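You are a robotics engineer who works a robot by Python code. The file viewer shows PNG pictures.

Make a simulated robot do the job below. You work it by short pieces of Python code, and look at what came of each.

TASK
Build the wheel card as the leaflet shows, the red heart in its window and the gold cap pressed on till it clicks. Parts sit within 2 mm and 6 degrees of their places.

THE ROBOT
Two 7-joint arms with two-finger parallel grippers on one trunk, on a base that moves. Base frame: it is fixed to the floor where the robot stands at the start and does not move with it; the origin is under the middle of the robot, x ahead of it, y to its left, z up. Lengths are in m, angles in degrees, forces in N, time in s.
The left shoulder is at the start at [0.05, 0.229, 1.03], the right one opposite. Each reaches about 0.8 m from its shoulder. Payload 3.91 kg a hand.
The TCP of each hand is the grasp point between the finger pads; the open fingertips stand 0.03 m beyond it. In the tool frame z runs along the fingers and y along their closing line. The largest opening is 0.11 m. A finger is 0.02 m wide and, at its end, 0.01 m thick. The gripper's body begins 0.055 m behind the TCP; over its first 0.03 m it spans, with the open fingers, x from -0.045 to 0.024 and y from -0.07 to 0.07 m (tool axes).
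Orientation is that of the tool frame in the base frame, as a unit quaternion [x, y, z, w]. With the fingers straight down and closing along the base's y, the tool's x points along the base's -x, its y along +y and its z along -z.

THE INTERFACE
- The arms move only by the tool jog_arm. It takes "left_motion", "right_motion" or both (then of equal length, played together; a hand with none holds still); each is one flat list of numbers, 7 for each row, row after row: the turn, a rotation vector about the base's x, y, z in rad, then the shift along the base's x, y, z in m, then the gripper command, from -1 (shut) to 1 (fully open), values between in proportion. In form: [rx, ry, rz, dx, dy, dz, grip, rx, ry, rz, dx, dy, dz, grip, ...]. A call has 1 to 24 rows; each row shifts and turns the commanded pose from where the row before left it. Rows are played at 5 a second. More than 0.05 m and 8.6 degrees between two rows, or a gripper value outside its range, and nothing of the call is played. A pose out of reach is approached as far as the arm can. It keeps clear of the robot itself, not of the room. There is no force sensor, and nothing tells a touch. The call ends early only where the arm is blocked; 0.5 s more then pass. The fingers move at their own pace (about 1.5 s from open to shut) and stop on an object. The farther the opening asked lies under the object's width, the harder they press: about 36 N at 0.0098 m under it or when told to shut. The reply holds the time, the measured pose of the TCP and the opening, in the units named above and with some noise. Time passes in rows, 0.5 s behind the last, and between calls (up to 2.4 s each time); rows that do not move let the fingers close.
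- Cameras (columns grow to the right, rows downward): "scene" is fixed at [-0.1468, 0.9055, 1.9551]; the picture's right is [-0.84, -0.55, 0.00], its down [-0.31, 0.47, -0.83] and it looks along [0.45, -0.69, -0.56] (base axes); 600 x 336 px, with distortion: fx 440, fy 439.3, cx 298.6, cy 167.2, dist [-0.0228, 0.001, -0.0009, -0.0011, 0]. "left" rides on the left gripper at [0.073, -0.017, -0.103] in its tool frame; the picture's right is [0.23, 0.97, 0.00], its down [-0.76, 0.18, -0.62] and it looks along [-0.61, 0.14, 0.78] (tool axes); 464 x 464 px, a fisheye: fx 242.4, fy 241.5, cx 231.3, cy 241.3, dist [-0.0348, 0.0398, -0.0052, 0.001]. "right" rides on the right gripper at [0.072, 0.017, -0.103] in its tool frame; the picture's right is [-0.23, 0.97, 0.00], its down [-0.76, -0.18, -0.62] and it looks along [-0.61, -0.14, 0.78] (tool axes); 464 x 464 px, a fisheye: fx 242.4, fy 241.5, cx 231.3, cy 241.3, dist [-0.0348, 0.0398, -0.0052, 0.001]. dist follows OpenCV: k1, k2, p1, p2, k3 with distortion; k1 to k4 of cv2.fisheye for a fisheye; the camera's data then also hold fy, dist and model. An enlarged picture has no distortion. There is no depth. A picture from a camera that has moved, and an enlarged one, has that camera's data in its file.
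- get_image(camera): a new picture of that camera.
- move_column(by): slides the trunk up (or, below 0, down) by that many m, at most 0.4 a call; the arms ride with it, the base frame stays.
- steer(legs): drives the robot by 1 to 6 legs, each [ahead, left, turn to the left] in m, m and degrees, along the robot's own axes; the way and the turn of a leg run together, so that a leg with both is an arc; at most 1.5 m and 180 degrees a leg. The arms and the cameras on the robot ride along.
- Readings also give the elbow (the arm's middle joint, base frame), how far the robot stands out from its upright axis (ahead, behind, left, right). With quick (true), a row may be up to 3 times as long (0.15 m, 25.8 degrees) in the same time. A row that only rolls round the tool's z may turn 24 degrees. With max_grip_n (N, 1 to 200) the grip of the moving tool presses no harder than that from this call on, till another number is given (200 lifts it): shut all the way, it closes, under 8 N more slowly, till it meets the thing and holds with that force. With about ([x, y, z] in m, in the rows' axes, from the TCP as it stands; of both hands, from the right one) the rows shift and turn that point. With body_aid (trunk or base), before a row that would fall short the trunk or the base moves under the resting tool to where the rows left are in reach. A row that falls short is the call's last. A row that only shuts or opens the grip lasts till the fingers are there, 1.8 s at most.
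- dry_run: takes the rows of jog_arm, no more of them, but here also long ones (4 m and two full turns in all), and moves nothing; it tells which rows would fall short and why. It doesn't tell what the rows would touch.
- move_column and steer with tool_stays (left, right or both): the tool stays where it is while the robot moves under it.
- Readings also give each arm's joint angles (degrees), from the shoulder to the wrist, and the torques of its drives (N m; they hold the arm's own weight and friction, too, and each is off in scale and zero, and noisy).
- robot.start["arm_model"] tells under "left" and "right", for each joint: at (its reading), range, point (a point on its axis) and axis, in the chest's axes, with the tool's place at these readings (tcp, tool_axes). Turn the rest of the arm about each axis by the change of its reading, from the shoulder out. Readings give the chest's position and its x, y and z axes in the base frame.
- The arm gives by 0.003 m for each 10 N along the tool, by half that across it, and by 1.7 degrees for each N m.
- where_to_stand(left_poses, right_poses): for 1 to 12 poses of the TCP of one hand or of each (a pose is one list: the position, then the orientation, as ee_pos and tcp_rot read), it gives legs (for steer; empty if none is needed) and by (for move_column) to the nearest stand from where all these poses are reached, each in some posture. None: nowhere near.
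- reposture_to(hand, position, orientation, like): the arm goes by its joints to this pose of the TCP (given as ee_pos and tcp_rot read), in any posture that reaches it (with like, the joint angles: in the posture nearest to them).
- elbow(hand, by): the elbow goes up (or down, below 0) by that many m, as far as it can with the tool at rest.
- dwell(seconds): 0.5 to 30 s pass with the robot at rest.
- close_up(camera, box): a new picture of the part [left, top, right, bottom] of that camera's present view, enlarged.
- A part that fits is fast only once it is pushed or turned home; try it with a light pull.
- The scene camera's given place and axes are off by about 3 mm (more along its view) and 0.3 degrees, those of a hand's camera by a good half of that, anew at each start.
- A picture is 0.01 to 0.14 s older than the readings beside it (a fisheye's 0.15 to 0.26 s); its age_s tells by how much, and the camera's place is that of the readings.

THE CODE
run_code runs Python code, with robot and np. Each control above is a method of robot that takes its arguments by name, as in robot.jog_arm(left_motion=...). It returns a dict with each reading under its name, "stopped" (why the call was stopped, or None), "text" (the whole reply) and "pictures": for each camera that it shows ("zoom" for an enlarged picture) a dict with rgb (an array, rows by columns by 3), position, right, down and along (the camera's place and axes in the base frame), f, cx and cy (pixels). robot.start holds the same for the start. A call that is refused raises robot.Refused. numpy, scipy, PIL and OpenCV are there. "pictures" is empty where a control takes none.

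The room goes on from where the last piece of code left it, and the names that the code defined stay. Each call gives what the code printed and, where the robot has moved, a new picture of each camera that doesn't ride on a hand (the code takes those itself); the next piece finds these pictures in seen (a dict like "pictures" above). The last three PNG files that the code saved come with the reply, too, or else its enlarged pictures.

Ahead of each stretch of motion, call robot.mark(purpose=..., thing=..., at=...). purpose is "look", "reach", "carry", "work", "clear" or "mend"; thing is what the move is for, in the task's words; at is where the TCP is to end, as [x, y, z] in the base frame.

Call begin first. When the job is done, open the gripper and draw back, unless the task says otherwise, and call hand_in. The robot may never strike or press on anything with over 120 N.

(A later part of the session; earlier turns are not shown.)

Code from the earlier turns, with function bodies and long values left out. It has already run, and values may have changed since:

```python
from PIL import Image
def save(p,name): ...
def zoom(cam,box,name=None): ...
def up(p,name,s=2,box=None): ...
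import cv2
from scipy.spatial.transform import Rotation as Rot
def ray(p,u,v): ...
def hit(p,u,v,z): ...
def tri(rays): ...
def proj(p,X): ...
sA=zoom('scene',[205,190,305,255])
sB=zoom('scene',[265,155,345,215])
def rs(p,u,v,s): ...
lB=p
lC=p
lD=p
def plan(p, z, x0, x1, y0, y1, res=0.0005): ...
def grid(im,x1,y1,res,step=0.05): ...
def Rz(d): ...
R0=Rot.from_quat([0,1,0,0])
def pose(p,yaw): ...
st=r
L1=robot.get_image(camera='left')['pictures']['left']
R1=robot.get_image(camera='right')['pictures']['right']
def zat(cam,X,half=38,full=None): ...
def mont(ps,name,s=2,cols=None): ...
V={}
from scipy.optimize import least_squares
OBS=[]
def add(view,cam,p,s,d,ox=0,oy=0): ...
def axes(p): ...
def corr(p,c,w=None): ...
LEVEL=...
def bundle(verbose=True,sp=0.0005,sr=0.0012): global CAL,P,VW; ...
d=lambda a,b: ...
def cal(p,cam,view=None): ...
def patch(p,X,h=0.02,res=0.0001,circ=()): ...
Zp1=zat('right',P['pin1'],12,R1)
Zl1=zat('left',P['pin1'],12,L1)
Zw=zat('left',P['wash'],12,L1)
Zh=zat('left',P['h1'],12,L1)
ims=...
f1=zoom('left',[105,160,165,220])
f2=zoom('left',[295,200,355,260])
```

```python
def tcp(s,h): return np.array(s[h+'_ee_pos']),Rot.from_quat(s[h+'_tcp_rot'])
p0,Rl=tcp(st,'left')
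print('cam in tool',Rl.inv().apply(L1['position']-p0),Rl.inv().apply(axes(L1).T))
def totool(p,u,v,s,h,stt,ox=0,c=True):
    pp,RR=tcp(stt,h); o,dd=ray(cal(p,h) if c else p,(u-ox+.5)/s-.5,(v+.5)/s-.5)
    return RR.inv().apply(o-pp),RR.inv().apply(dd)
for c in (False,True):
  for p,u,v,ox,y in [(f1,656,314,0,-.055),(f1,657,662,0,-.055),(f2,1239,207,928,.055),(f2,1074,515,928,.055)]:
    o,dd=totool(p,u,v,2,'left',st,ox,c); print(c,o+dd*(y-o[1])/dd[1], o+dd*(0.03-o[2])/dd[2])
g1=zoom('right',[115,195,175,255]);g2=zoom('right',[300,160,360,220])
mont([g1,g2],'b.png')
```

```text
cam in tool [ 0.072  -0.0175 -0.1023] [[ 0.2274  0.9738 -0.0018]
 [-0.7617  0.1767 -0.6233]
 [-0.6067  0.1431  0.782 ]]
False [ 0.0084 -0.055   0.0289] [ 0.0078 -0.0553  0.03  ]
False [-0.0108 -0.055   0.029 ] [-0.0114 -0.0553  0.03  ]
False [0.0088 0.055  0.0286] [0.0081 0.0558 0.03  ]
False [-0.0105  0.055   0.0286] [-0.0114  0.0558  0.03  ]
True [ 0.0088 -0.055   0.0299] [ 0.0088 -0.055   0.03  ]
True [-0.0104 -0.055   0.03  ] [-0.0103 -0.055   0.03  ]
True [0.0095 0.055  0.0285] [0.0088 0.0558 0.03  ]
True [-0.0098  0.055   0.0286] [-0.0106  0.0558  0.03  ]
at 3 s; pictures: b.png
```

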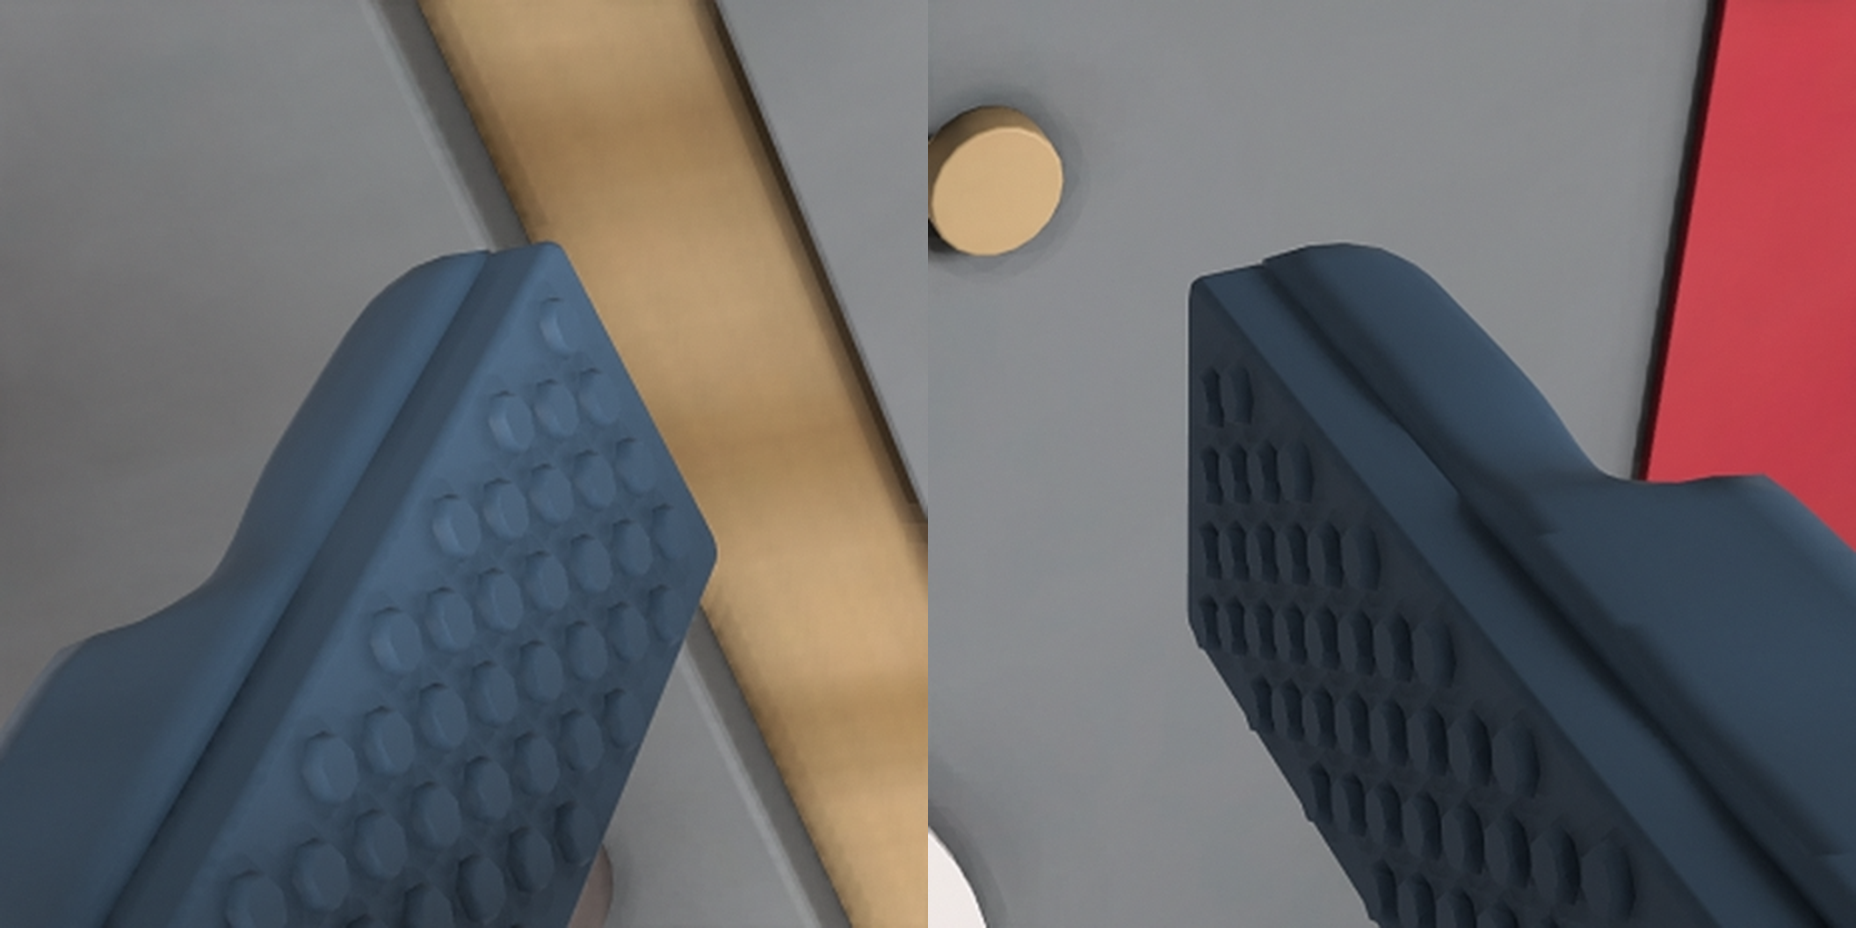

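```python
from scipy.spatial.transform import Slerp
CMD={'left':[np.array([0.7285,-0.1453,1.1645]),R0,1.0],'right':[np.array([0.541,-0.496,1.075]),R0,1.0]}
LOG=[]
def gcmd(w): return float(np.clip(2*w/0.11-1,-1,1))
def rows_to(h,wps,n,grip=None,gspan=(0,1),ease=True,rspan=(0,1),start=None):
    """wps: list of positions (path, corners rounded); last entry of tuple is yaw"""
    p0,Ra,g0=start or CMD[h]; pts,Rb=wps
    if not isinstance(Rb,Rot): Rb=Rz(Rb)*R0
    C=np.array([p0]+[np.array(q,float) for q in pts])
    if len(C)>2:
        t=np.linspace(0,1,200)[:,None]
        B=[np.repeat(c[None],200,0) for c in C]
        while len(B)>1: B=[(1-t)*B[i]+t*B[i+1] for i in range(len(B)-1)]
        C=B[0]
    s=np.r_[0,np.cumsum(np.linalg.norm(np.diff(C,axis=0),axis=1))]+np.arange(len(C))*1e-12
    u=np.arange(1,n+1)/n
    e=(0.35*u+0.65*(3*u**2-2*u**3)) if ease else u
    Ps=np.stack([np.interp(e*s[-1],s,C[:,k]) for k in range(3)],1)
    rv=(Rb*Ra.inv()).as_rotvec()
    er=np.clip((e-rspan[0])/(rspan[1]-rspan[0]),0,1)
    g1=g0 if grip is None else grip
    gs=g0+(g1-g0)*np.clip((u-gspan[0])/(gspan[1]-gspan[0]),0,1)
    rows=np.c_[np.diff(np.r_[0,er])[:,None]*rv,np.diff(np.vstack([p0,Ps]),axis=0),gs]
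    return rows,[Ps[-1],Rb,g1]
def flat(r): return [float(x) for x in np.ravel(r)]
def show(r):
    print('t',r['time'],'stopped',r['stopped'])
    for h in ('left','right'):
        p,R_=tcp(r,h)
        print(h,p,'cmd',CMD[h][0],'open',r[h+'_opening'],'roterr',np.degrees((R_*CMD[h][1].inv()).as_rotvec()).round(2),r[h+'_joint angles'],r[h+'_joint torques'])
def play(L=None,R=None,**kw):
    global st
    a={}
    if L: a['left_motion']=flat(L[0])
    if R: a['right_motion']=flat(R[0])
    r=robot.jog_arm(**a,**kw)
    if L: CMD['left']=L[1]
    if R: CMD['right']=R[1]
    st=r; show(r)
    if r['stopped']: print(r['text'])
    return r
def cat(h,*segs):
    rows=[];s=CMD[h]
    for a,k in segs:
        r,s=rows_to(h,*a,start=s,**k);rows.append(r)
    return np.vstack(rows),s
def snap(h):
    p=robot.get_image(camera=h)['pictures'][h]
    pp,RR=tcp(st,h); LOG.append((h,pp,RR,p['position'],axes(p),CMD[h][0].copy(),CMD[h][1]))
    print(h,'cam',p['position'],'in tool(meas)',RR.inv().apply(p['position']-pp),'in tool(cmd)',CMD[h][1].inv().apply(p['position']-CMD[h][0]),'along',CMD[h][1].inv().apply(p['along']))
    return p
YC=-2.7
seq=cat('left',((([[0.70,0.053,1.05],[0.7007,0.0531,0.92]],YC),8),dict(grip=gcmd(.046))),((([[0.7007,0.0531,0.86]],YC),2),{}),((([[0.70,0.053,0.97],[0.666,-0.274,0.97],[0.666,-0.274,0.92]],YC),10),{}),((([[0.666,-0.274,0.86]],YC),2),{}))
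print(robot.dry_run(left_motion=flat(seq[0]))['text'])
seq=cat('right',((([[0.7295,-0.4537,0.87]],-11),6),{}),((([[0.73,-0.45,0.97],[0.666,-0.274,0.97],[0.666,-0.274,0.92]],-135.7),14),{}),((([[0.666,-0.274,0.86]],-135.7),2),{}))
print(robot.dry_run(right_motion=flat(seq[0]))['text'])
```

```text
every row is in reach
right hand would fall short: row 14, 15, 16, 17, 18, 19, 20, 21, 22 (row 14: joint 1, 2 at its end (1 is at the shoulder); short by 0.007 m and 3.0 degrees; another posture of the arm reaches the last pose; with body_aid the robot looks for a place from which the rows are in reach)
at 3 s; pictures: scene
```

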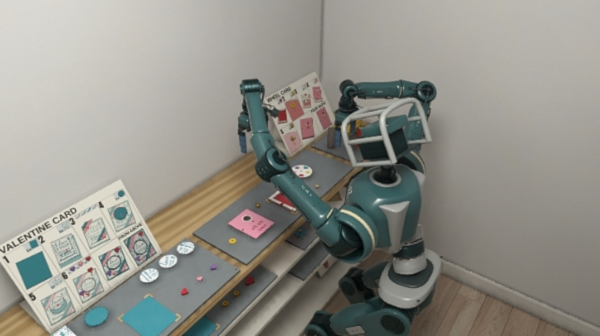

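```python
snap('left');snap('right')
robot.mark(purpose='reach',thing='yellow washer',at=[0.7007,0.0531,0.8605])
play(L=rows_to('left',([[0.70,0.053,1.05],[0.7007,0.0531,0.90]],YC),12,grip=gcmd(.046),gspan=(0,.7)))
L2=snap('left');R2=snap('right')
up(L2,'a.png',2)
V['L2','washer']=zat('left',P['wash'],36,L2);V['L2','cover']=zat('left',P['h1'],70,L2)
mont([V['L2','washer'],V['L2','cover']],'b.png')
```

```text
left cam [ 0.6561 -0.1624  1.2665] in tool(meas) [ 0.072  -0.0175 -0.1023] in tool(cmd) [ 0.0724 -0.0171 -0.102 ] along [-0.6067  0.1431  0.782 ]
right cam [ 0.4701 -0.4798  1.1791] in tool(meas) [ 0.0703  0.0168 -0.1038] in tool(cmd) [ 0.0709  0.0162 -0.1041] along [-0.6064 -0.1408  0.7826]
t 5.5 stopped None
left [0.7005 0.0526 0.9001] cmd [0.7007 0.0531 0.9   ] open 0.0459 roterr [0.   0.   0.18] [116.1, 51.7, -114.9, 97.4, -74.7, 84.4, -141.2] [11.4, -3.3, 5.54, -1.45, 0.17, 0.11, 0.19]
right [ 0.5405 -0.497   1.0753] cmd [ 0.541 -0.496  1.075] open 0.11 roterr [-0.11  0.11  0.  ] [-6.0, 128.9, 36.3, 116.0, -43.4, 93.6, -137.4] [5.85, 5.94, 4.05, -4.09, 0.01, -0.03, -0.01]
left cam [0.6293 0.039  1.0025] in tool(meas) [ 0.0705 -0.0167 -0.1024] in tool(cmd) [ 0.0707 -0.0174 -0.1025] along [-0.6049  0.1425  0.7835]
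right cam [ 0.4703 -0.48    1.1791] in tool(meas) [ 0.0704  0.0168 -0.1037] in tool(cmd) [ 0.0707  0.016  -0.1041] along [-0.6065 -0.1408  0.7825]
at 6 s; pictures: scene, a.png, b.png
```

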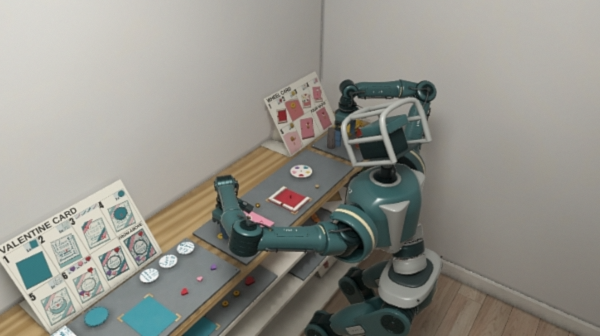

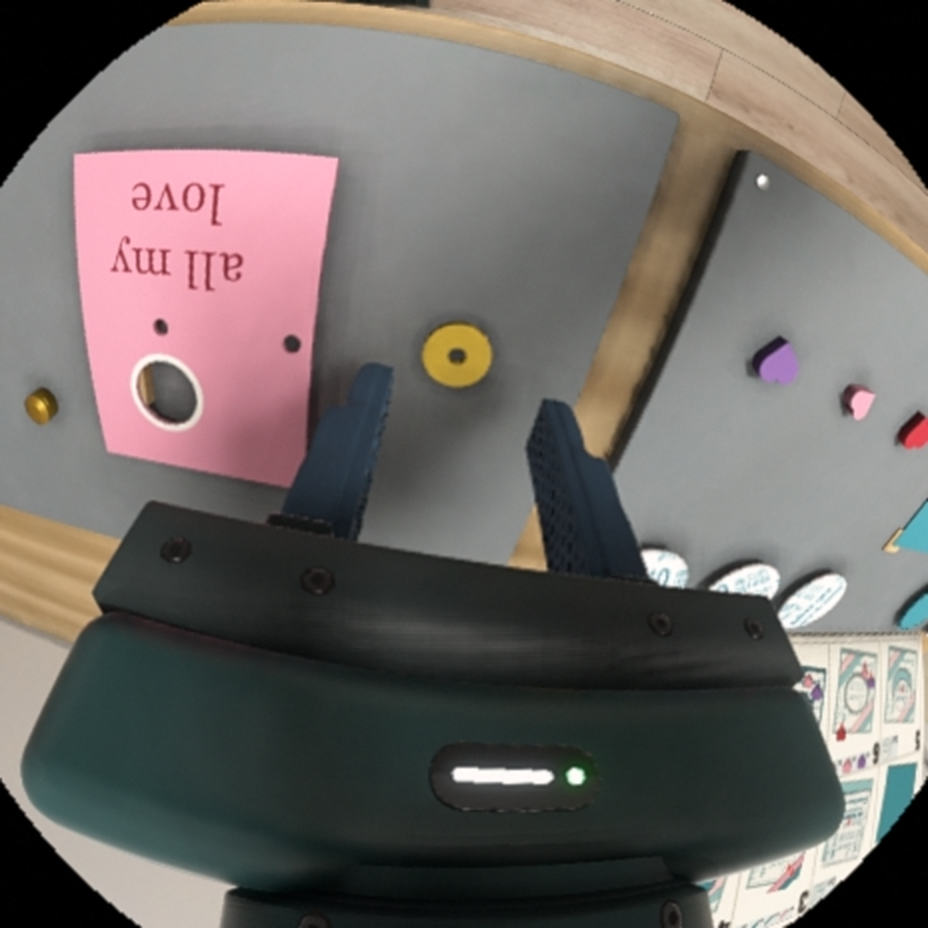

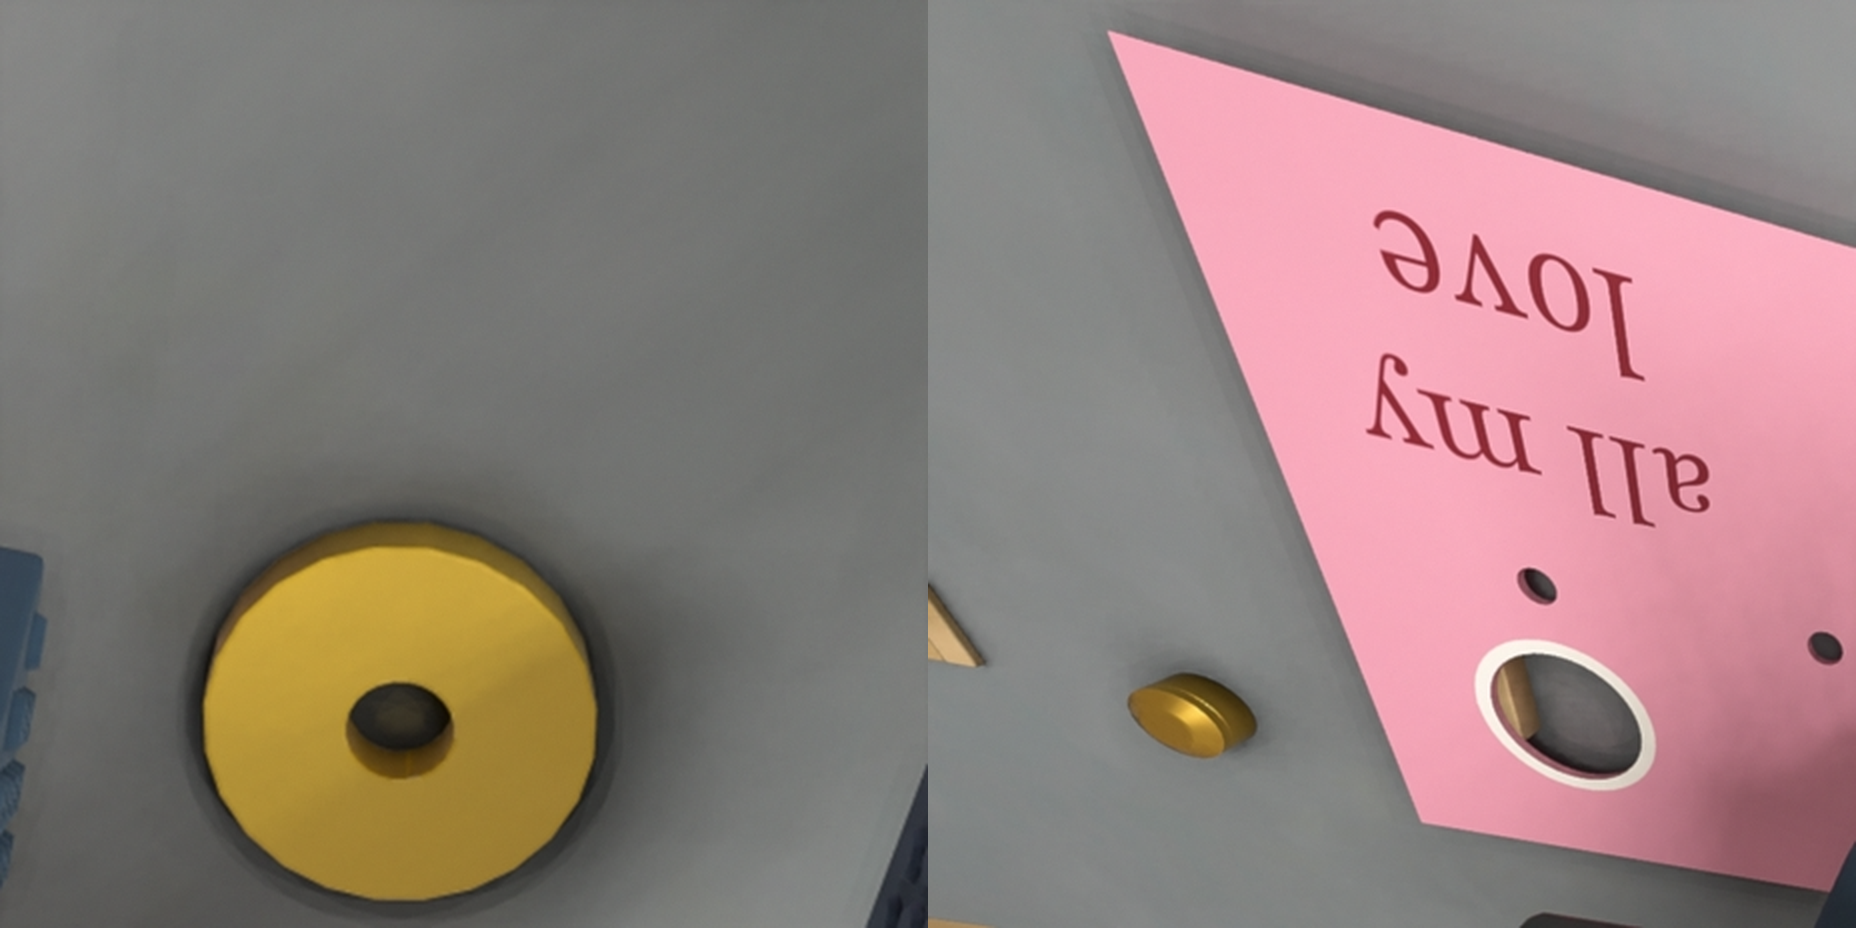

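```python
from scipy.ndimage import map_coordinates, gaussian_filter1d
def circfit(p,X,r,w=0.0012,ang=(0,360),it=3,chan=None,sign=0,n=120):
    X=np.array(X,float); img=p['rgb'].astype(float)
    A=np.radians(np.linspace(ang[0],ang[1],n,endpoint=False))
    for k in range(it):
        rs_=r+np.linspace(-w,w,61)
        Q=X+np.stack([np.outer(np.cos(A),rs_),np.outer(np.sin(A),rs_),np.zeros((len(A),61))],-1)
        uv=proj(p,Q); ok=(uv.min((1,2))>1)&(uv[...,0].max(1)<img.shape[1]-2)&(uv[...,1].max(1)<img.shape[0]-2)
        I=np.stack([map_coordinates(img[...,c],[uv[...,1],uv[...,0]],order=1) for c in range(3)],-1)
        G=gaussian_filter1d(I,1.5,axis=1,order=1)
        g=np.linalg.norm(G,axis=2) if chan is None else (G@np.array(chan,float))*(sign or 1)
        j=np.clip(g.argmax(1),1,59);i=np.arange(len(A))
        den=g[i,j-1]-2*g[i,j]+g[i,j+1];off=np.clip(0.5*(g[i,j-1]-g[i,j+1])/np.where(den==0,-1,den),-1,1)
        re=r-w+(j+off)*2*w/60
        xy=X[:2]+np.c_[np.cos(A),np.sin(A)]*re[:,None]; xy=xy[ok]
        s=least_squares(lambda q:(np.linalg.norm(xy-q[:2],axis=1)-q[2])*1e4,np.r_[X[:2],r],loss='cauchy',f_scale=0.7)
        X[:2]=s.x[:2];r=s.x[2];w*=0.7
    return X,r,np.median(np.abs(s.fun))/10
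def addc(view,cam,p,name,X,r,**k):
    q=cal(p,cam,view); Xc,rr,e=circfit(q,X,r,**k); u,v=proj(q,Xc)
    print(view,name,Xc,'r %.2f e %.3f'%(rr*1000,e)); 
    global OBS
    OBS=[o for o in OBS if not(o[0]==view and o[3]==name)]+[(view,cam,p,name,u,v)]
def cornerfit(p,X,d1,d2,l=(0.002,0.02),w=0.0015):
    img=p['rgb'].astype(float); X=np.array(X,float); Ls=[]
    for d_ in (d1,d2):
        d_=np.array(d_,float);d_[2]=0;d_/=np.linalg.norm(d_);n_=np.array([-d_[1],d_[0],0])
        t=np.linspace(*l,40);s_=np.linspace(-w,w,61)
        uv=proj(p,X+t[:,None,None]*d_+s_[None,:,None]*n_)
        I=np.stack([map_coordinates(img[...,c],[uv[...,1],uv[...,0]],order=1) for c in range(3)],-1)
        g=np.linalg.norm(gaussian_filter1d(I,1.5,axis=1,order=1),axis=2); o=s_[g.argmax(1)]
        q=least_squares(lambda q:(q[0]+q[1]*t-o)*1e4,[np.median(o),0],loss='cauchy').x
        Ls.append((X+q[0]*n_,d_+q[1]*n_))
    t=np.linalg.solve(np.c_[Ls[0][1][:2],-Ls[1][1][:2]],(Ls[1][0]-Ls[0][0])[:2])
    return Ls[0][0]+t[0]*Ls[0][1]
addc('L2','left',V['L2','washer'],'wash',P['wash'],.0036)
print(circfit(cal(V['L2','washer'],'left'),P['wash'],.013,chan=[-1,-1,0]))
addc('L1','left',Zw,'wash',P['wash'],.0036)
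addc('L1','left',Zh,'h1',P['h1'],.0036)
Zc={}
for k in ['vNR','vNL','vFL','vFR','h1','h2','cap']: Zc[k]=zat('left',P[k],25,L2)
addc('L2','left',Zc['h1'],'h1',P['h1'],.0036);addc('L2','left',Zc['h2'],'h2',P['h2'],.0036)
mont([Zc[k] for k in ['vNR','vNL','vFL','vFR','h2','cap']],'a.png',1.3,3)
```

```text
L2 wash [0.701  0.0528 0.8343] r 3.24 e 0.234
(array([0.7004, 0.0528, 0.8343]), np.float64(0.013169705340857847), np.float64(0.24901593249964266))
L1 wash [0.7007 0.0531 0.8343] r 3.57 e 0.030
L1 h1 [ 0.6989 -0.0674  0.8405] r 3.72 e 0.042
L2 h1 [ 0.6986 -0.0681  0.8405] r 3.51 e 0.135
L2 h2 [ 0.7018 -0.0108  0.8406] r 3.19 e 0.119
at 6 s; pictures: a.png
```

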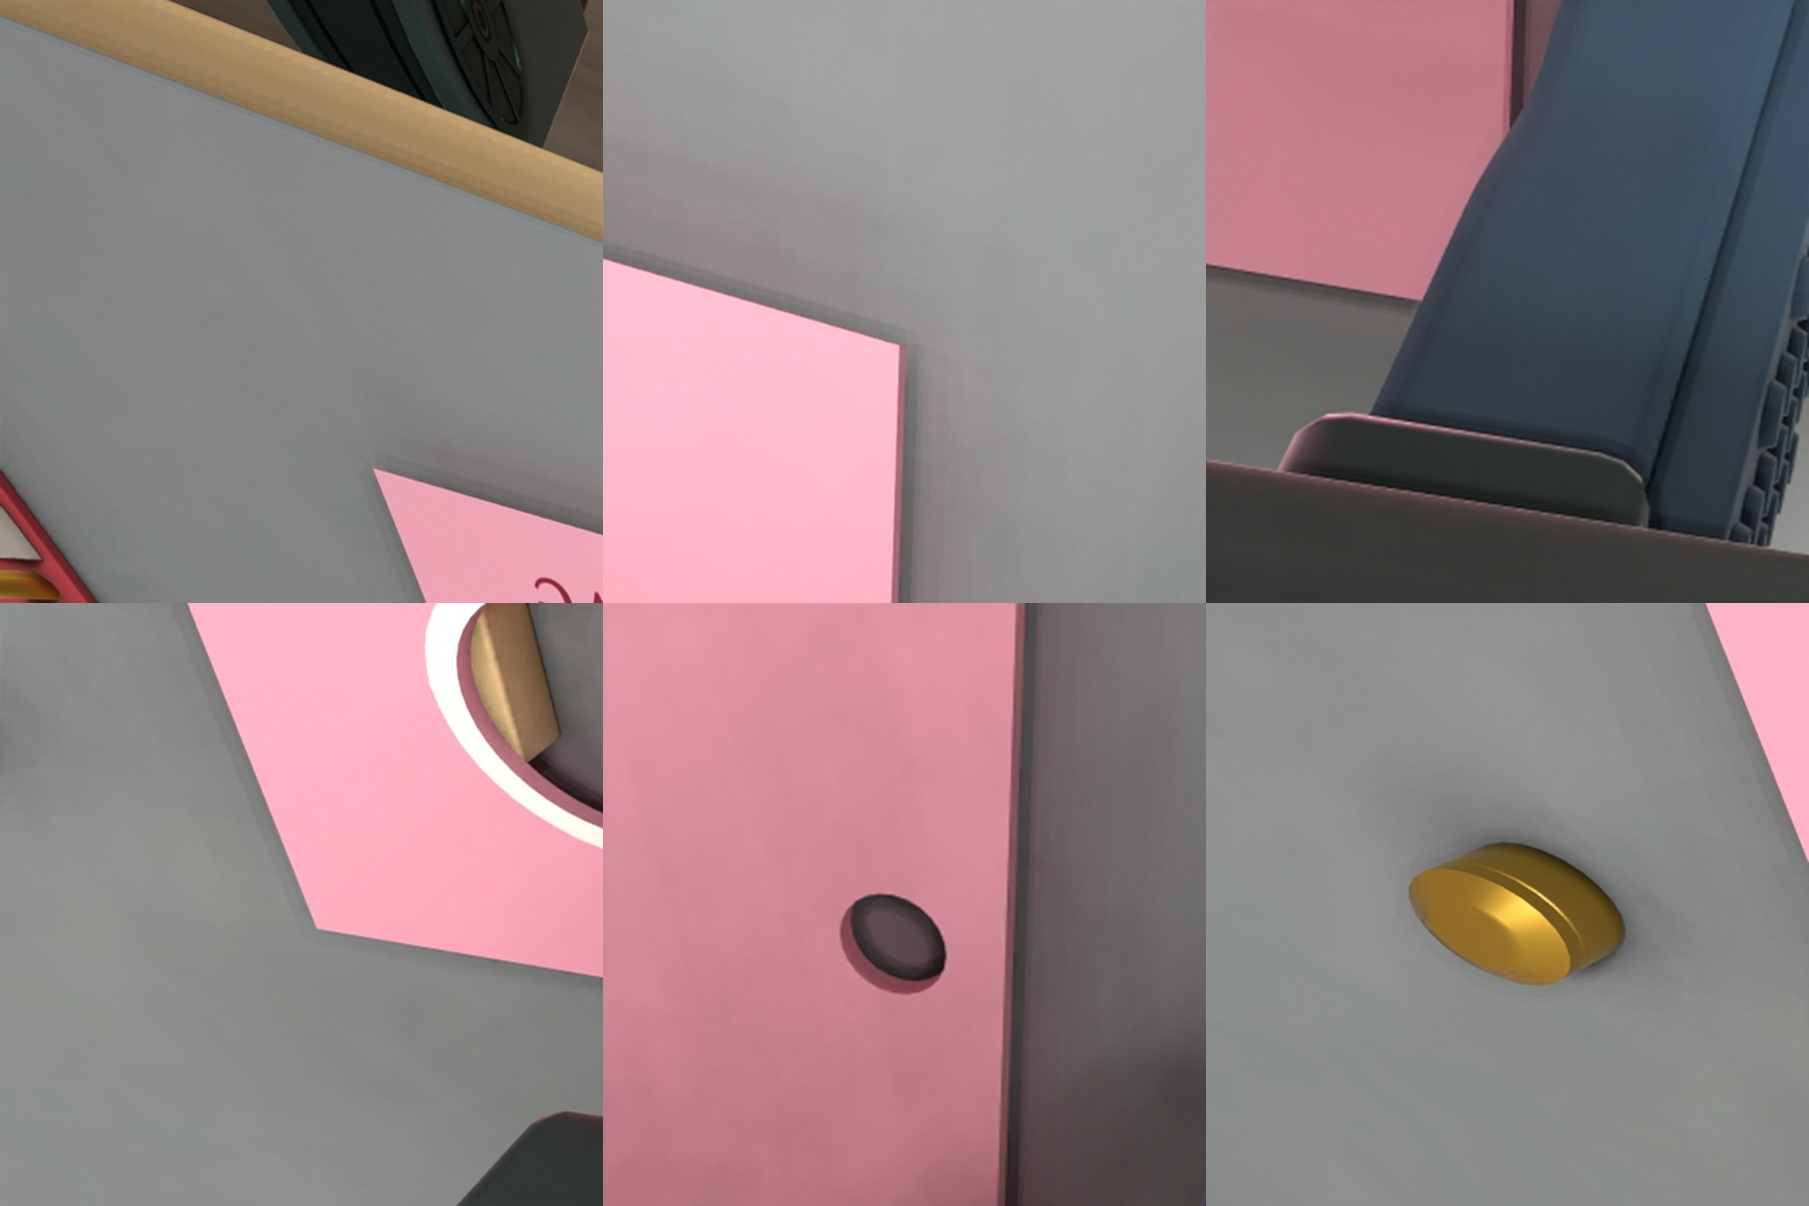

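```python
OBS=[o for o in OBS if o[0]!='L2']
add('L2','left',V['L2','washer'],2,dict(wash=(400,730)))
add('L2','left',V['L2','cover'],2,dict(h1=(1537,586)),928)
add('L2','left',Zc['vNR'],1.3,dict(vNR=(373,468)));add('L2','left',Zc['vNL'],1.3,dict(vNL=(900,345)),603)
add('L2','left',Zc['vFR'],1.3,dict(vFR=(316,929)),0,603);add('L2','left',Zc['h2'],1.3,dict(h2=(893.5,944)),603,603);add('L2','left',Zc['cap'],1.3,dict(cap=(1478,933)),1206,603)
bundle(sp=0.0005,sr=0.002)
for k in ['wash','h1','h2','cap','pin1','pin2','n1','cNL','jNL','wh']: print(k,P[k])
print('cover',d('vNR','vNL'),d('vFR','vFL'),d('vNR','vFR'),d('vNL','vFL'),d('h1','h2'))
# camera in true tool frame from the fingertips
TIP={'left':[(f1,656,314,0,(1,-1)),(f1,657,662,0,(-1,-1)),(f2,1239,207,928,(1,1)),(f2,1074,515,928,(-1,1))],
     'right':[(g1,555,240,0,(1,-1)),(g1,719,552,0,(-1,-1)),(g2,1190,281,928,(1,1)),(g2,1188,620,928,(-1,1))]}
MOUNT={}
for h in TIP:
    A0=np.array([[0.2274,0.9738,0],[-0.7607,0.1777,-0.6243],[-0.6079,0.142,0.7812]]).T if h=='left' else np.array([[-0.2274,0.9738,0],[-0.7607,-0.1777,-0.6243],[-0.6079,-0.142,0.7812]]).T
    A0=Rot.from_matrix(A0).as_matrix(); t0=np.array([0.073,-0.017,-0.103] if h=='left' else [0.072,0.017,-0.103])
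    def f(x):
        A=A0@Rot.from_rotvec(x[3:6]).as_matrix();res=[]
        for p,u,v,ox,(sx,sy) in TIP[h]:
            c=A.T@(np.array([sx*x[6],sy*x[7],0.03])-t0-x[:3])
            res+= [(p['cx']+p['f']*c[0]/c[2]-((u-ox+.5)/2-.5))/1.0,(p['cy']+p['f']*c[1]/c[2]-((v+.5)/2-.5))/1.0]
        return np.r_[res,x[:3]/0.001,(x[3:6]-CAL[h][3:])/0.002,(x[6]-0.0097)/0.0005,(x[7]-0.0554)/0.0003]
    s=least_squares(f,np.r_[np.zeros(6),.0097,.0554],x_scale=.001)
    print(h,t0+s.x[:3],np.degrees(s.x[3:6]),s.x[6:],s.fun[:8].round(1))
    MOUNT[h]=(t0+s.x[:3],A0@Rot.from_rotvec(s.x[3:6]).as_matrix())
def vtcp(q,h):
    t,A=MOUNT[h]; Rt=axes(q)@A.T; return q['position']-Rt@t,Rot.from_matrix(Rt)
pv,Rv=vtcp(cal(L2,'left','L2'),'left');print(pv,np.degrees((Rv*CMD['left'][1].inv()).as_rotvec()))
print('washer in tool',Rv.inv().apply(P['wash']-pv))
q=cal(V['L2','washer'],'left','L2')
for nm,uv in dict(top_near=(405,547),bot_near=(405,521),top_far=(400,901),holebotfar=(400,749),holetopfar=(400,778)).items(): print(nm,hit(q,uv[0]/2-.25,uv[1]/2-.25,P['wash'][2]))
print(q['position'])
```

```text
cost 224.4737919379271 322
left [-0.2763 -0.8464  0.2726] [0.1214 0.0908 0.1005]
right [ 0.3524  0.5919 -0.4839] [ 0.0846 -0.0153  0.1034]
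scene [-0.1023  0.2858  0.3446] [-0.0039 -0.0741  0.1203]
L0 [ 0.1464 -0.5823 -0.2483] [ 0.0469  0.1027 -0.067 ]
L1 [-0.0678 -0.0206  0.7386] [-0.0012 -0.0704 -0.0379]
L2 [-0.1135  0.4754 -0.3791] [0.0168 0.0653 0.121 ]
R1 [0.0364 0.0521 0.1218] [ 0.0375  0.0422 -0.053 ]
bad [('L0', 'pin2', array([-0.3,  1.4])), ('L0', 'wash', array([-4.8, 10.7])), ('S', 'wash', array([-1.8, -9.7])), ('L1', 'wash', array([ 0.1, 18.6])), ('L2', 'wash', array([  0.1, -63.4]))]
wash [0.7035 0.0503 0.8422]
h1 [ 0.6988 -0.0683  0.8412]
h2 [ 0.7014 -0.0104  0.8413]
cap [ 0.7485 -0.1612  0.8408]
pin1 [ 0.6656 -0.275   0.8484]
pin2 [ 0.6683 -0.217   0.8447]
n1 [ 0.5968 -0.3105  0.8405]
cNL [ 0.5987 -0.2061  0.8325]
jNL [ 0.5925 -0.1991  0.8323]
wh [ 0.7292 -0.4541  0.8416]
cover 107.77 107.86 139.74 140.19 57.97
left [ 0.0735 -0.0176 -0.1023] [0.1466 0.0533 0.1187] [0.0097 0.0555] [ 0.1 -0.7 -0.   0.5 -0.5  0.5  0.4 -0.4]
right [ 0.0729  0.0157 -0.1038] [ 0.09   -0.0667  0.1584] [0.0095 0.0552] [ 0.3  0.7 -0.6 -0.9 -0.2 -0.8  0.3  1.1]
[0.7025 0.0536 0.8988] [0.0464 0.258  0.2051]
washer in tool [-0.0014 -0.0033  0.0566]
top_near [0.6999 0.05   0.8422]
bot_near [0.6982 0.0497 0.8422]
top_far [0.7243 0.0539 0.8422]
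holebotfar [0.7133 0.052  0.8422]
holetopfar [0.7153 0.0523 0.8422]
[0.6288 0.0391 1.0017]
at 6 s; pictures: none, as the robot has not moved
```

```python
OBS=[o for o in OBS if not(o[0]=='L2' and o[3]=='wash')]
bundle(sp=0.0005,sr=0.002); print(P['wash'])
def ring(X,r,n=36): 
    a=np.linspace(0,2*np.pi,n,endpoint=False); return np.asarray(X)+np.c_[r*np.cos(a),r*np.sin(a),0*a]
def over(p,Xs,s=2,col=(0,255,0)):
    im=np.array(Image.fromarray(p['rgb']).resize((int(p['rgb'].shape[1]*s),int(p['rgb'].shape[0]*s)),Image.LANCZOS))
    for u,v in proj(p,np.vstack(Xs)):
        if abs(u)<3000 and abs(v)<3000: cv2.circle(im,(int(((u+.5)*s-.5)*16),int(((v+.5)*s-.5)*16)),18,col,-1,cv2.LINE_AA,4)
    return im
z1=V['L2','washer'];print({k:v for k,v in z1.items() if k!='rgb'},proj(L2,P['wash']),proj(z1,P['wash']))
z2=zat('left',P['wash'],36,L2)
print({k:v for k,v in z2.items() if k!='rgb'})
mont([over(cal(z,'left','L2'),[ring(P['wash'],.013),ring(P['wash'],.0036)]) for z in (z1,z2)],'a.png',1)
```

```text
cost 43.960596662181736 320
left [-0.2251 -0.5117  0.2285] [0.1539 0.1199 0.14  ]
right [ 0.2078  0.4313 -0.4097] [ 0.0856 -0.0188  0.103 ]
scene [-0.0812  0.7425 -0.3223] [ 0.0005 -0.0778  0.0579]
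L0 [ 0.0512 -0.4481 -0.2196] [ 0.0182  0.1174 -0.0408]
L1 [-0.0095 -0.018   0.3129] [-0.0453 -0.0755 -0.0119]
L2 [-0.0575  0.3909 -0.1519] [0.174  0.073  0.0387]
R1 [0.021  0.0317 0.0984] [ 0.0356  0.0432 -0.0546]
bad [('L0', 'pin2', array([-0.3,  1.4])), ('L1', 'cap', array([-1.4, -0.2]))]
[0.7008 0.0521 0.8345]
{'position': array([0.6293, 0.039 , 1.0028]), 'right': array([-0.1822,  0.9833,  0.0008]), 'down': array([0.7705, 0.1422, 0.6215]), 'along': array([ 0.6109,  0.1139, -0.7835]), 'f': 1411.8, 'cx': 227.3, 'cy': 624.3, 'age_s': 0.222} [230.9082 178.0815] [224.9034 244.1892]
{'position': array([0.6293, 0.039 , 1.0028]), 'right': array([-0.1822,  0.9833,  0.0008]), 'down': array([0.7705, 0.1422, 0.6215]), 'along': array([ 0.6109,  0.1139, -0.7835]), 'f': 1411.8, 'cx': 233.7, 'cy': 624.3, 'age_s': 0.222}
at 6 s; pictures: a.png
```

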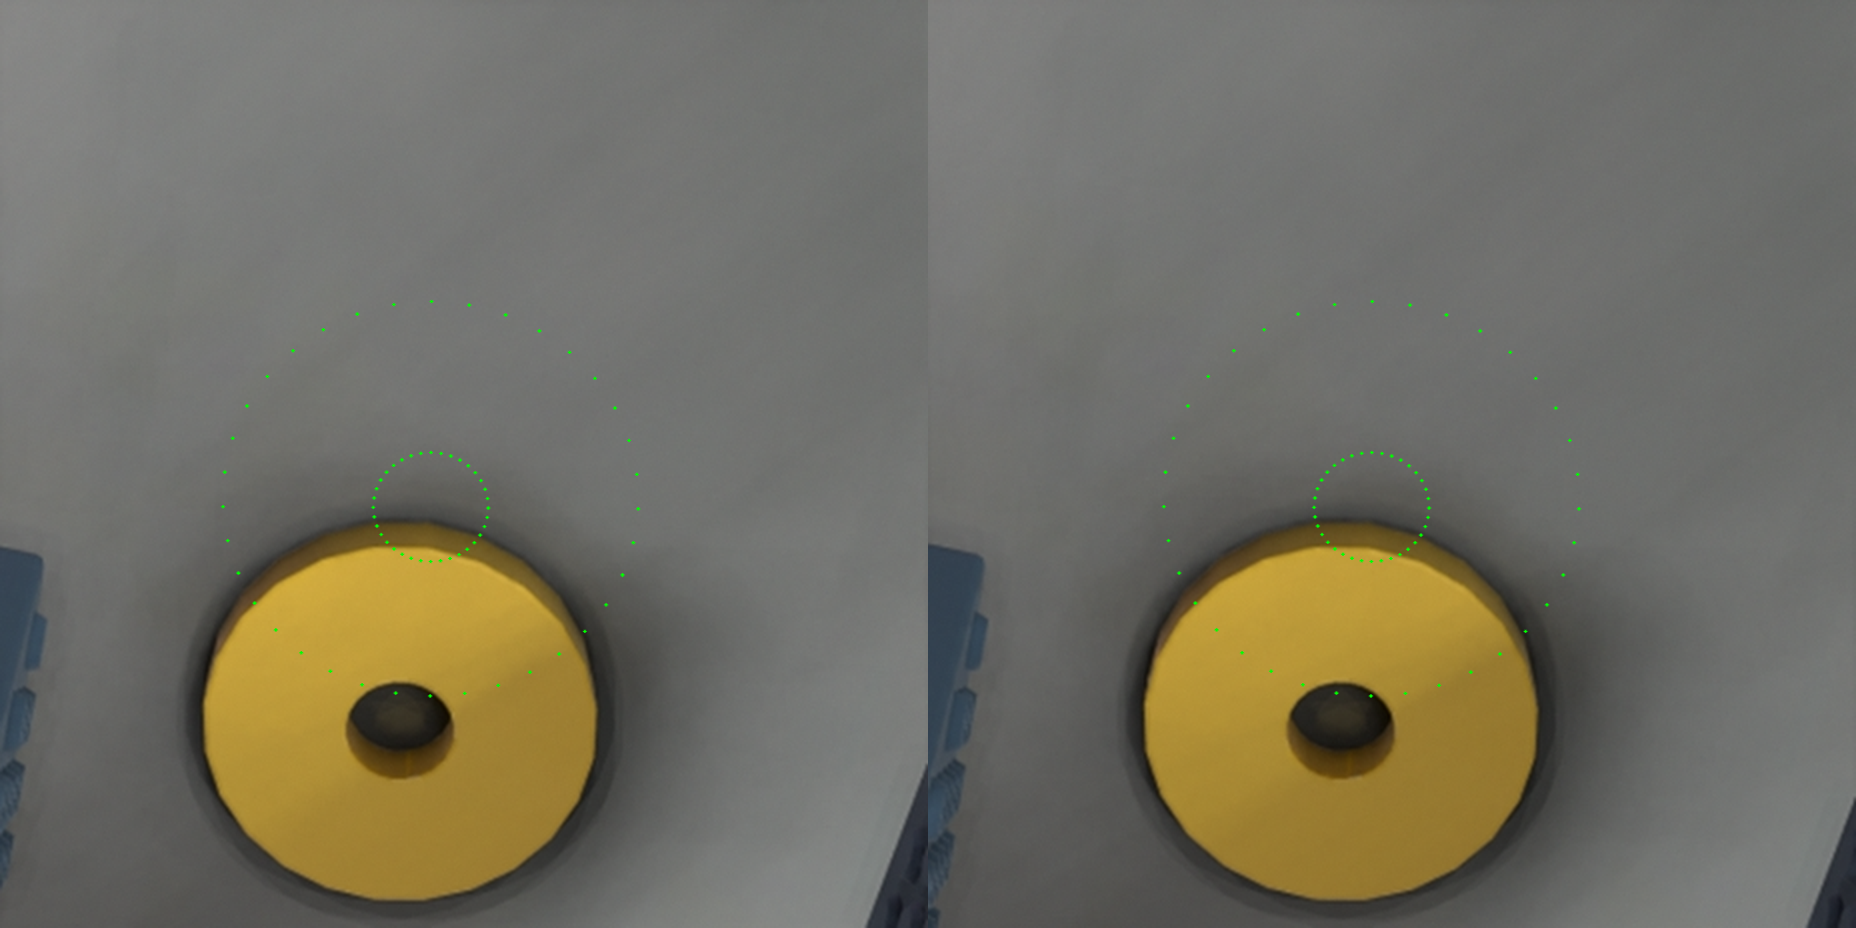

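```python
L2b=robot.get_image(camera='left')['pictures']['left']
print(L2b['position'])
rg=[ring(P['wash'],.013),ring(P['wash'],.0036)]
a=over(cal(L2,'left','L2'),rg,4)[500:950,700:1150];b=over(cal(L2b,'left','L2'),rg,4)[500:950,700:1150]
z3=zat('left',P['wash'],60,L2);print({k:v for k,v in z3.items() if k!='rgb'})
z4=zat('right',P['wash'],20,R2)
mont([a,b,over(cal(z3,'left','L2'),rg,1),over(cal(z4,'right','R1'),rg,1)],'a.png',1.5,2)
```

```text
[0.6293 0.039  1.0028]
{'position': array([0.6293, 0.039 , 1.0028]), 'right': array([-0.1822,  0.9833,  0.0008]), 'down': array([0.7705, 0.1422, 0.6215]), 'along': array([ 0.6109,  0.1139, -0.7835]), 'f': 820.4, 'cx': 232.9, 'cy': 474.8, 'age_s': 0.222}
at 6 s; pictures: a.png
```

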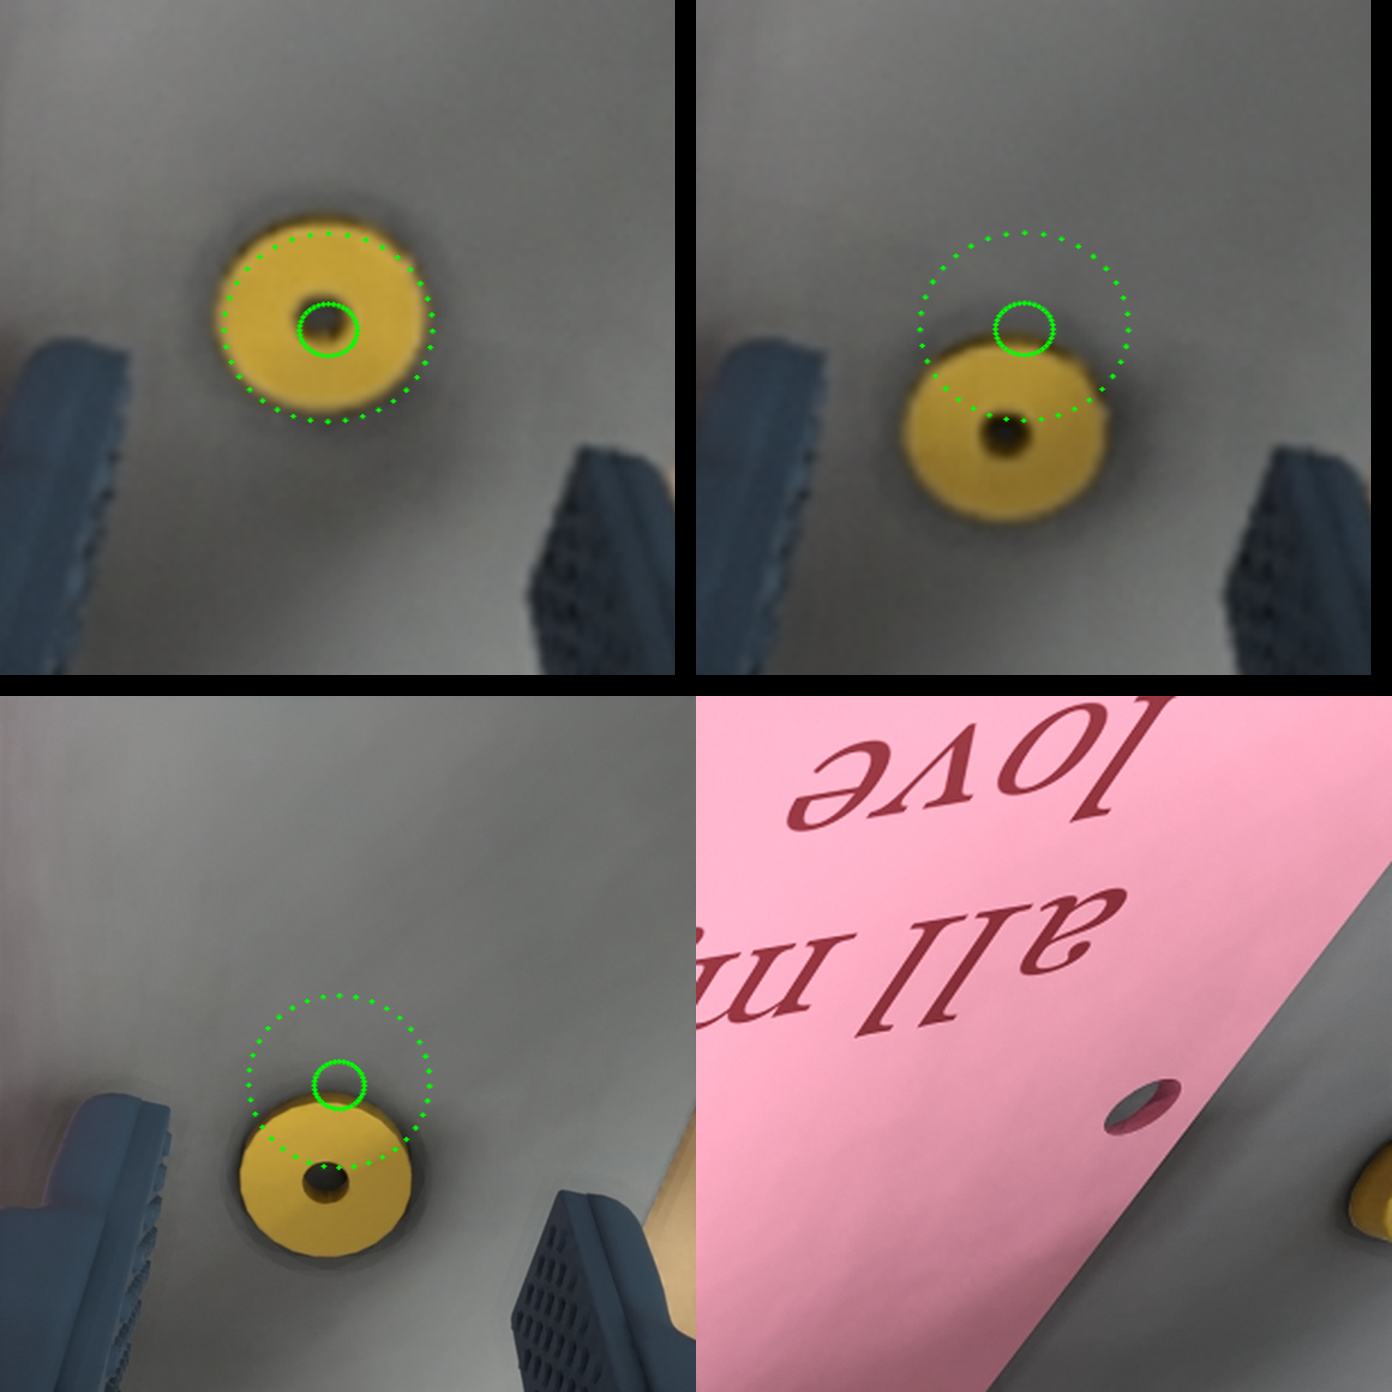

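```python
OBS=[o for o in OBS if o[3]!='wash' or o[0]!='L2']
q=cal(z2,'left','L2'); zw=P['wash'][2]
c0=hit(q,(1341-928)/2-.25,730/2-.25,zw); print('hole',c0)
Xw,rw,e=circfit(q,c0,.013,ang=(-80,80),chan=[-1,-1,0]);print(Xw,rw,e)
a=hit(q,(1346-928)/2,547/2-.25,zw);o,dd=ray(q,(1346-928)/2,521/2-.25);print('near top',a,'bottom z',(o+dd*(a[0]-o[0])/dd[0]))
WASH=c0
Rn=robot.get_image(camera='right')['pictures']['right']
sZ=zoom('scene',[205,150,345,250]); sq=cal(sZ,'scene')
mont([over(sq,[ring(WASH,.013),ring(P['cap'],.009),ring(P['wh'],.048),np.array([P[k] for k in P if k!='wash'])],2.5)],'a.png',1)
mont([over(q,[ring(WASH,.013),ring(WASH,.0036)])],'b.png',1)
```

```text
hole [0.7164 0.0529 0.8345]
[0.7165 0.0529 0.8345] 0.012949796115462242 0.027662133731707478
near top [0.7037 0.051  0.8345] bottom z [0.7037 0.051  0.8305]
at 6 s; pictures: a.png, b.png
```

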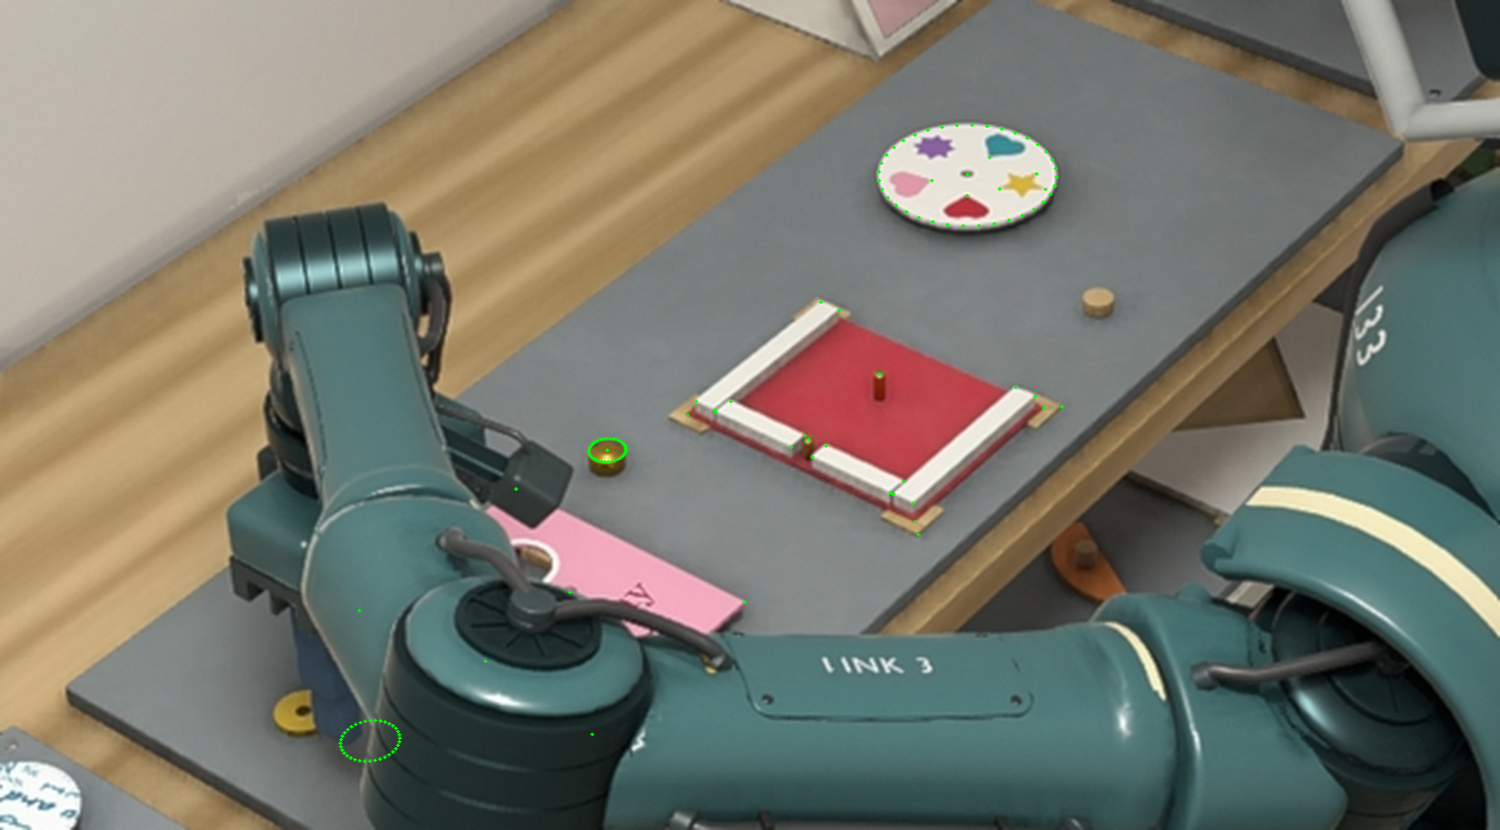

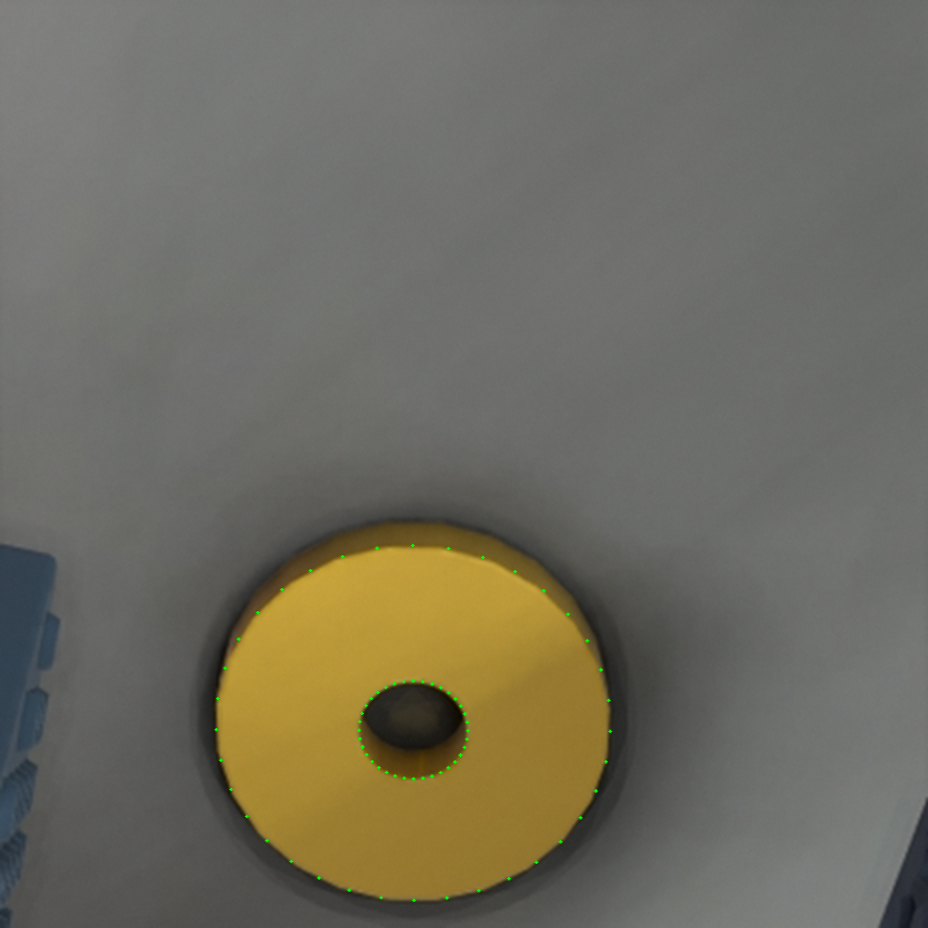

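```python
print('scene says',hit(sq,303/2.5,711/2.5,zw))
r=robot.dwell(seconds=1.0); st=r; show(r)
L2=snap('left');R2=snap('right')
sZ=zoom('scene',[205,150,345,250]); sq=cal(sZ,'scene')
mont([over(sq,[ring(WASH,.013),ring(P['cap'],.009),ring(P['wh'],.048),np.array([P[k] for k in P if k!='wash'])],2.5)],'a.png',1)
mont([over(cal(L2,'left','L2'),[ring(WASH,.013),ring(WASH,.0036)])],'b.png',1)
```

```text
scene says [0.7531 0.0549 0.8345]
t 6.9 stopped None
left [0.7005 0.0526 0.9006] cmd [0.7007 0.0531 0.9   ] open 0.0459 roterr [0.   0.   0.18] [116.2, 51.7, -114.9, 97.4, -74.7, 84.5, -141.2] [11.16, -4.07, 5.4, -1.5, 0.23, 0.07, 0.15]
right [ 0.5405 -0.497   1.0753] cmd [ 0.541 -0.496  1.075] open 0.11 roterr [-0.11  0.11  0.  ] [-6.0, 128.9, 36.3, 116.0, -43.4, 93.6, -137.4] [5.88, 5.43, 4.07, -4.11, 0.02, 0.01, 0.0]
left cam [0.6293 0.039  1.003 ] in tool(meas) [ 0.0705 -0.0167 -0.1024] in tool(cmd) [ 0.0707 -0.0174 -0.103 ] along [-0.605   0.1427  0.7834]
right cam [ 0.4704 -0.4799  1.1791] in tool(meas) [ 0.0703  0.0169 -0.1037] in tool(cmd) [ 0.0706  0.0161 -0.1041] along [-0.6065 -0.141   0.7825]
at 7 s; pictures: scene, a.png, b.png
```

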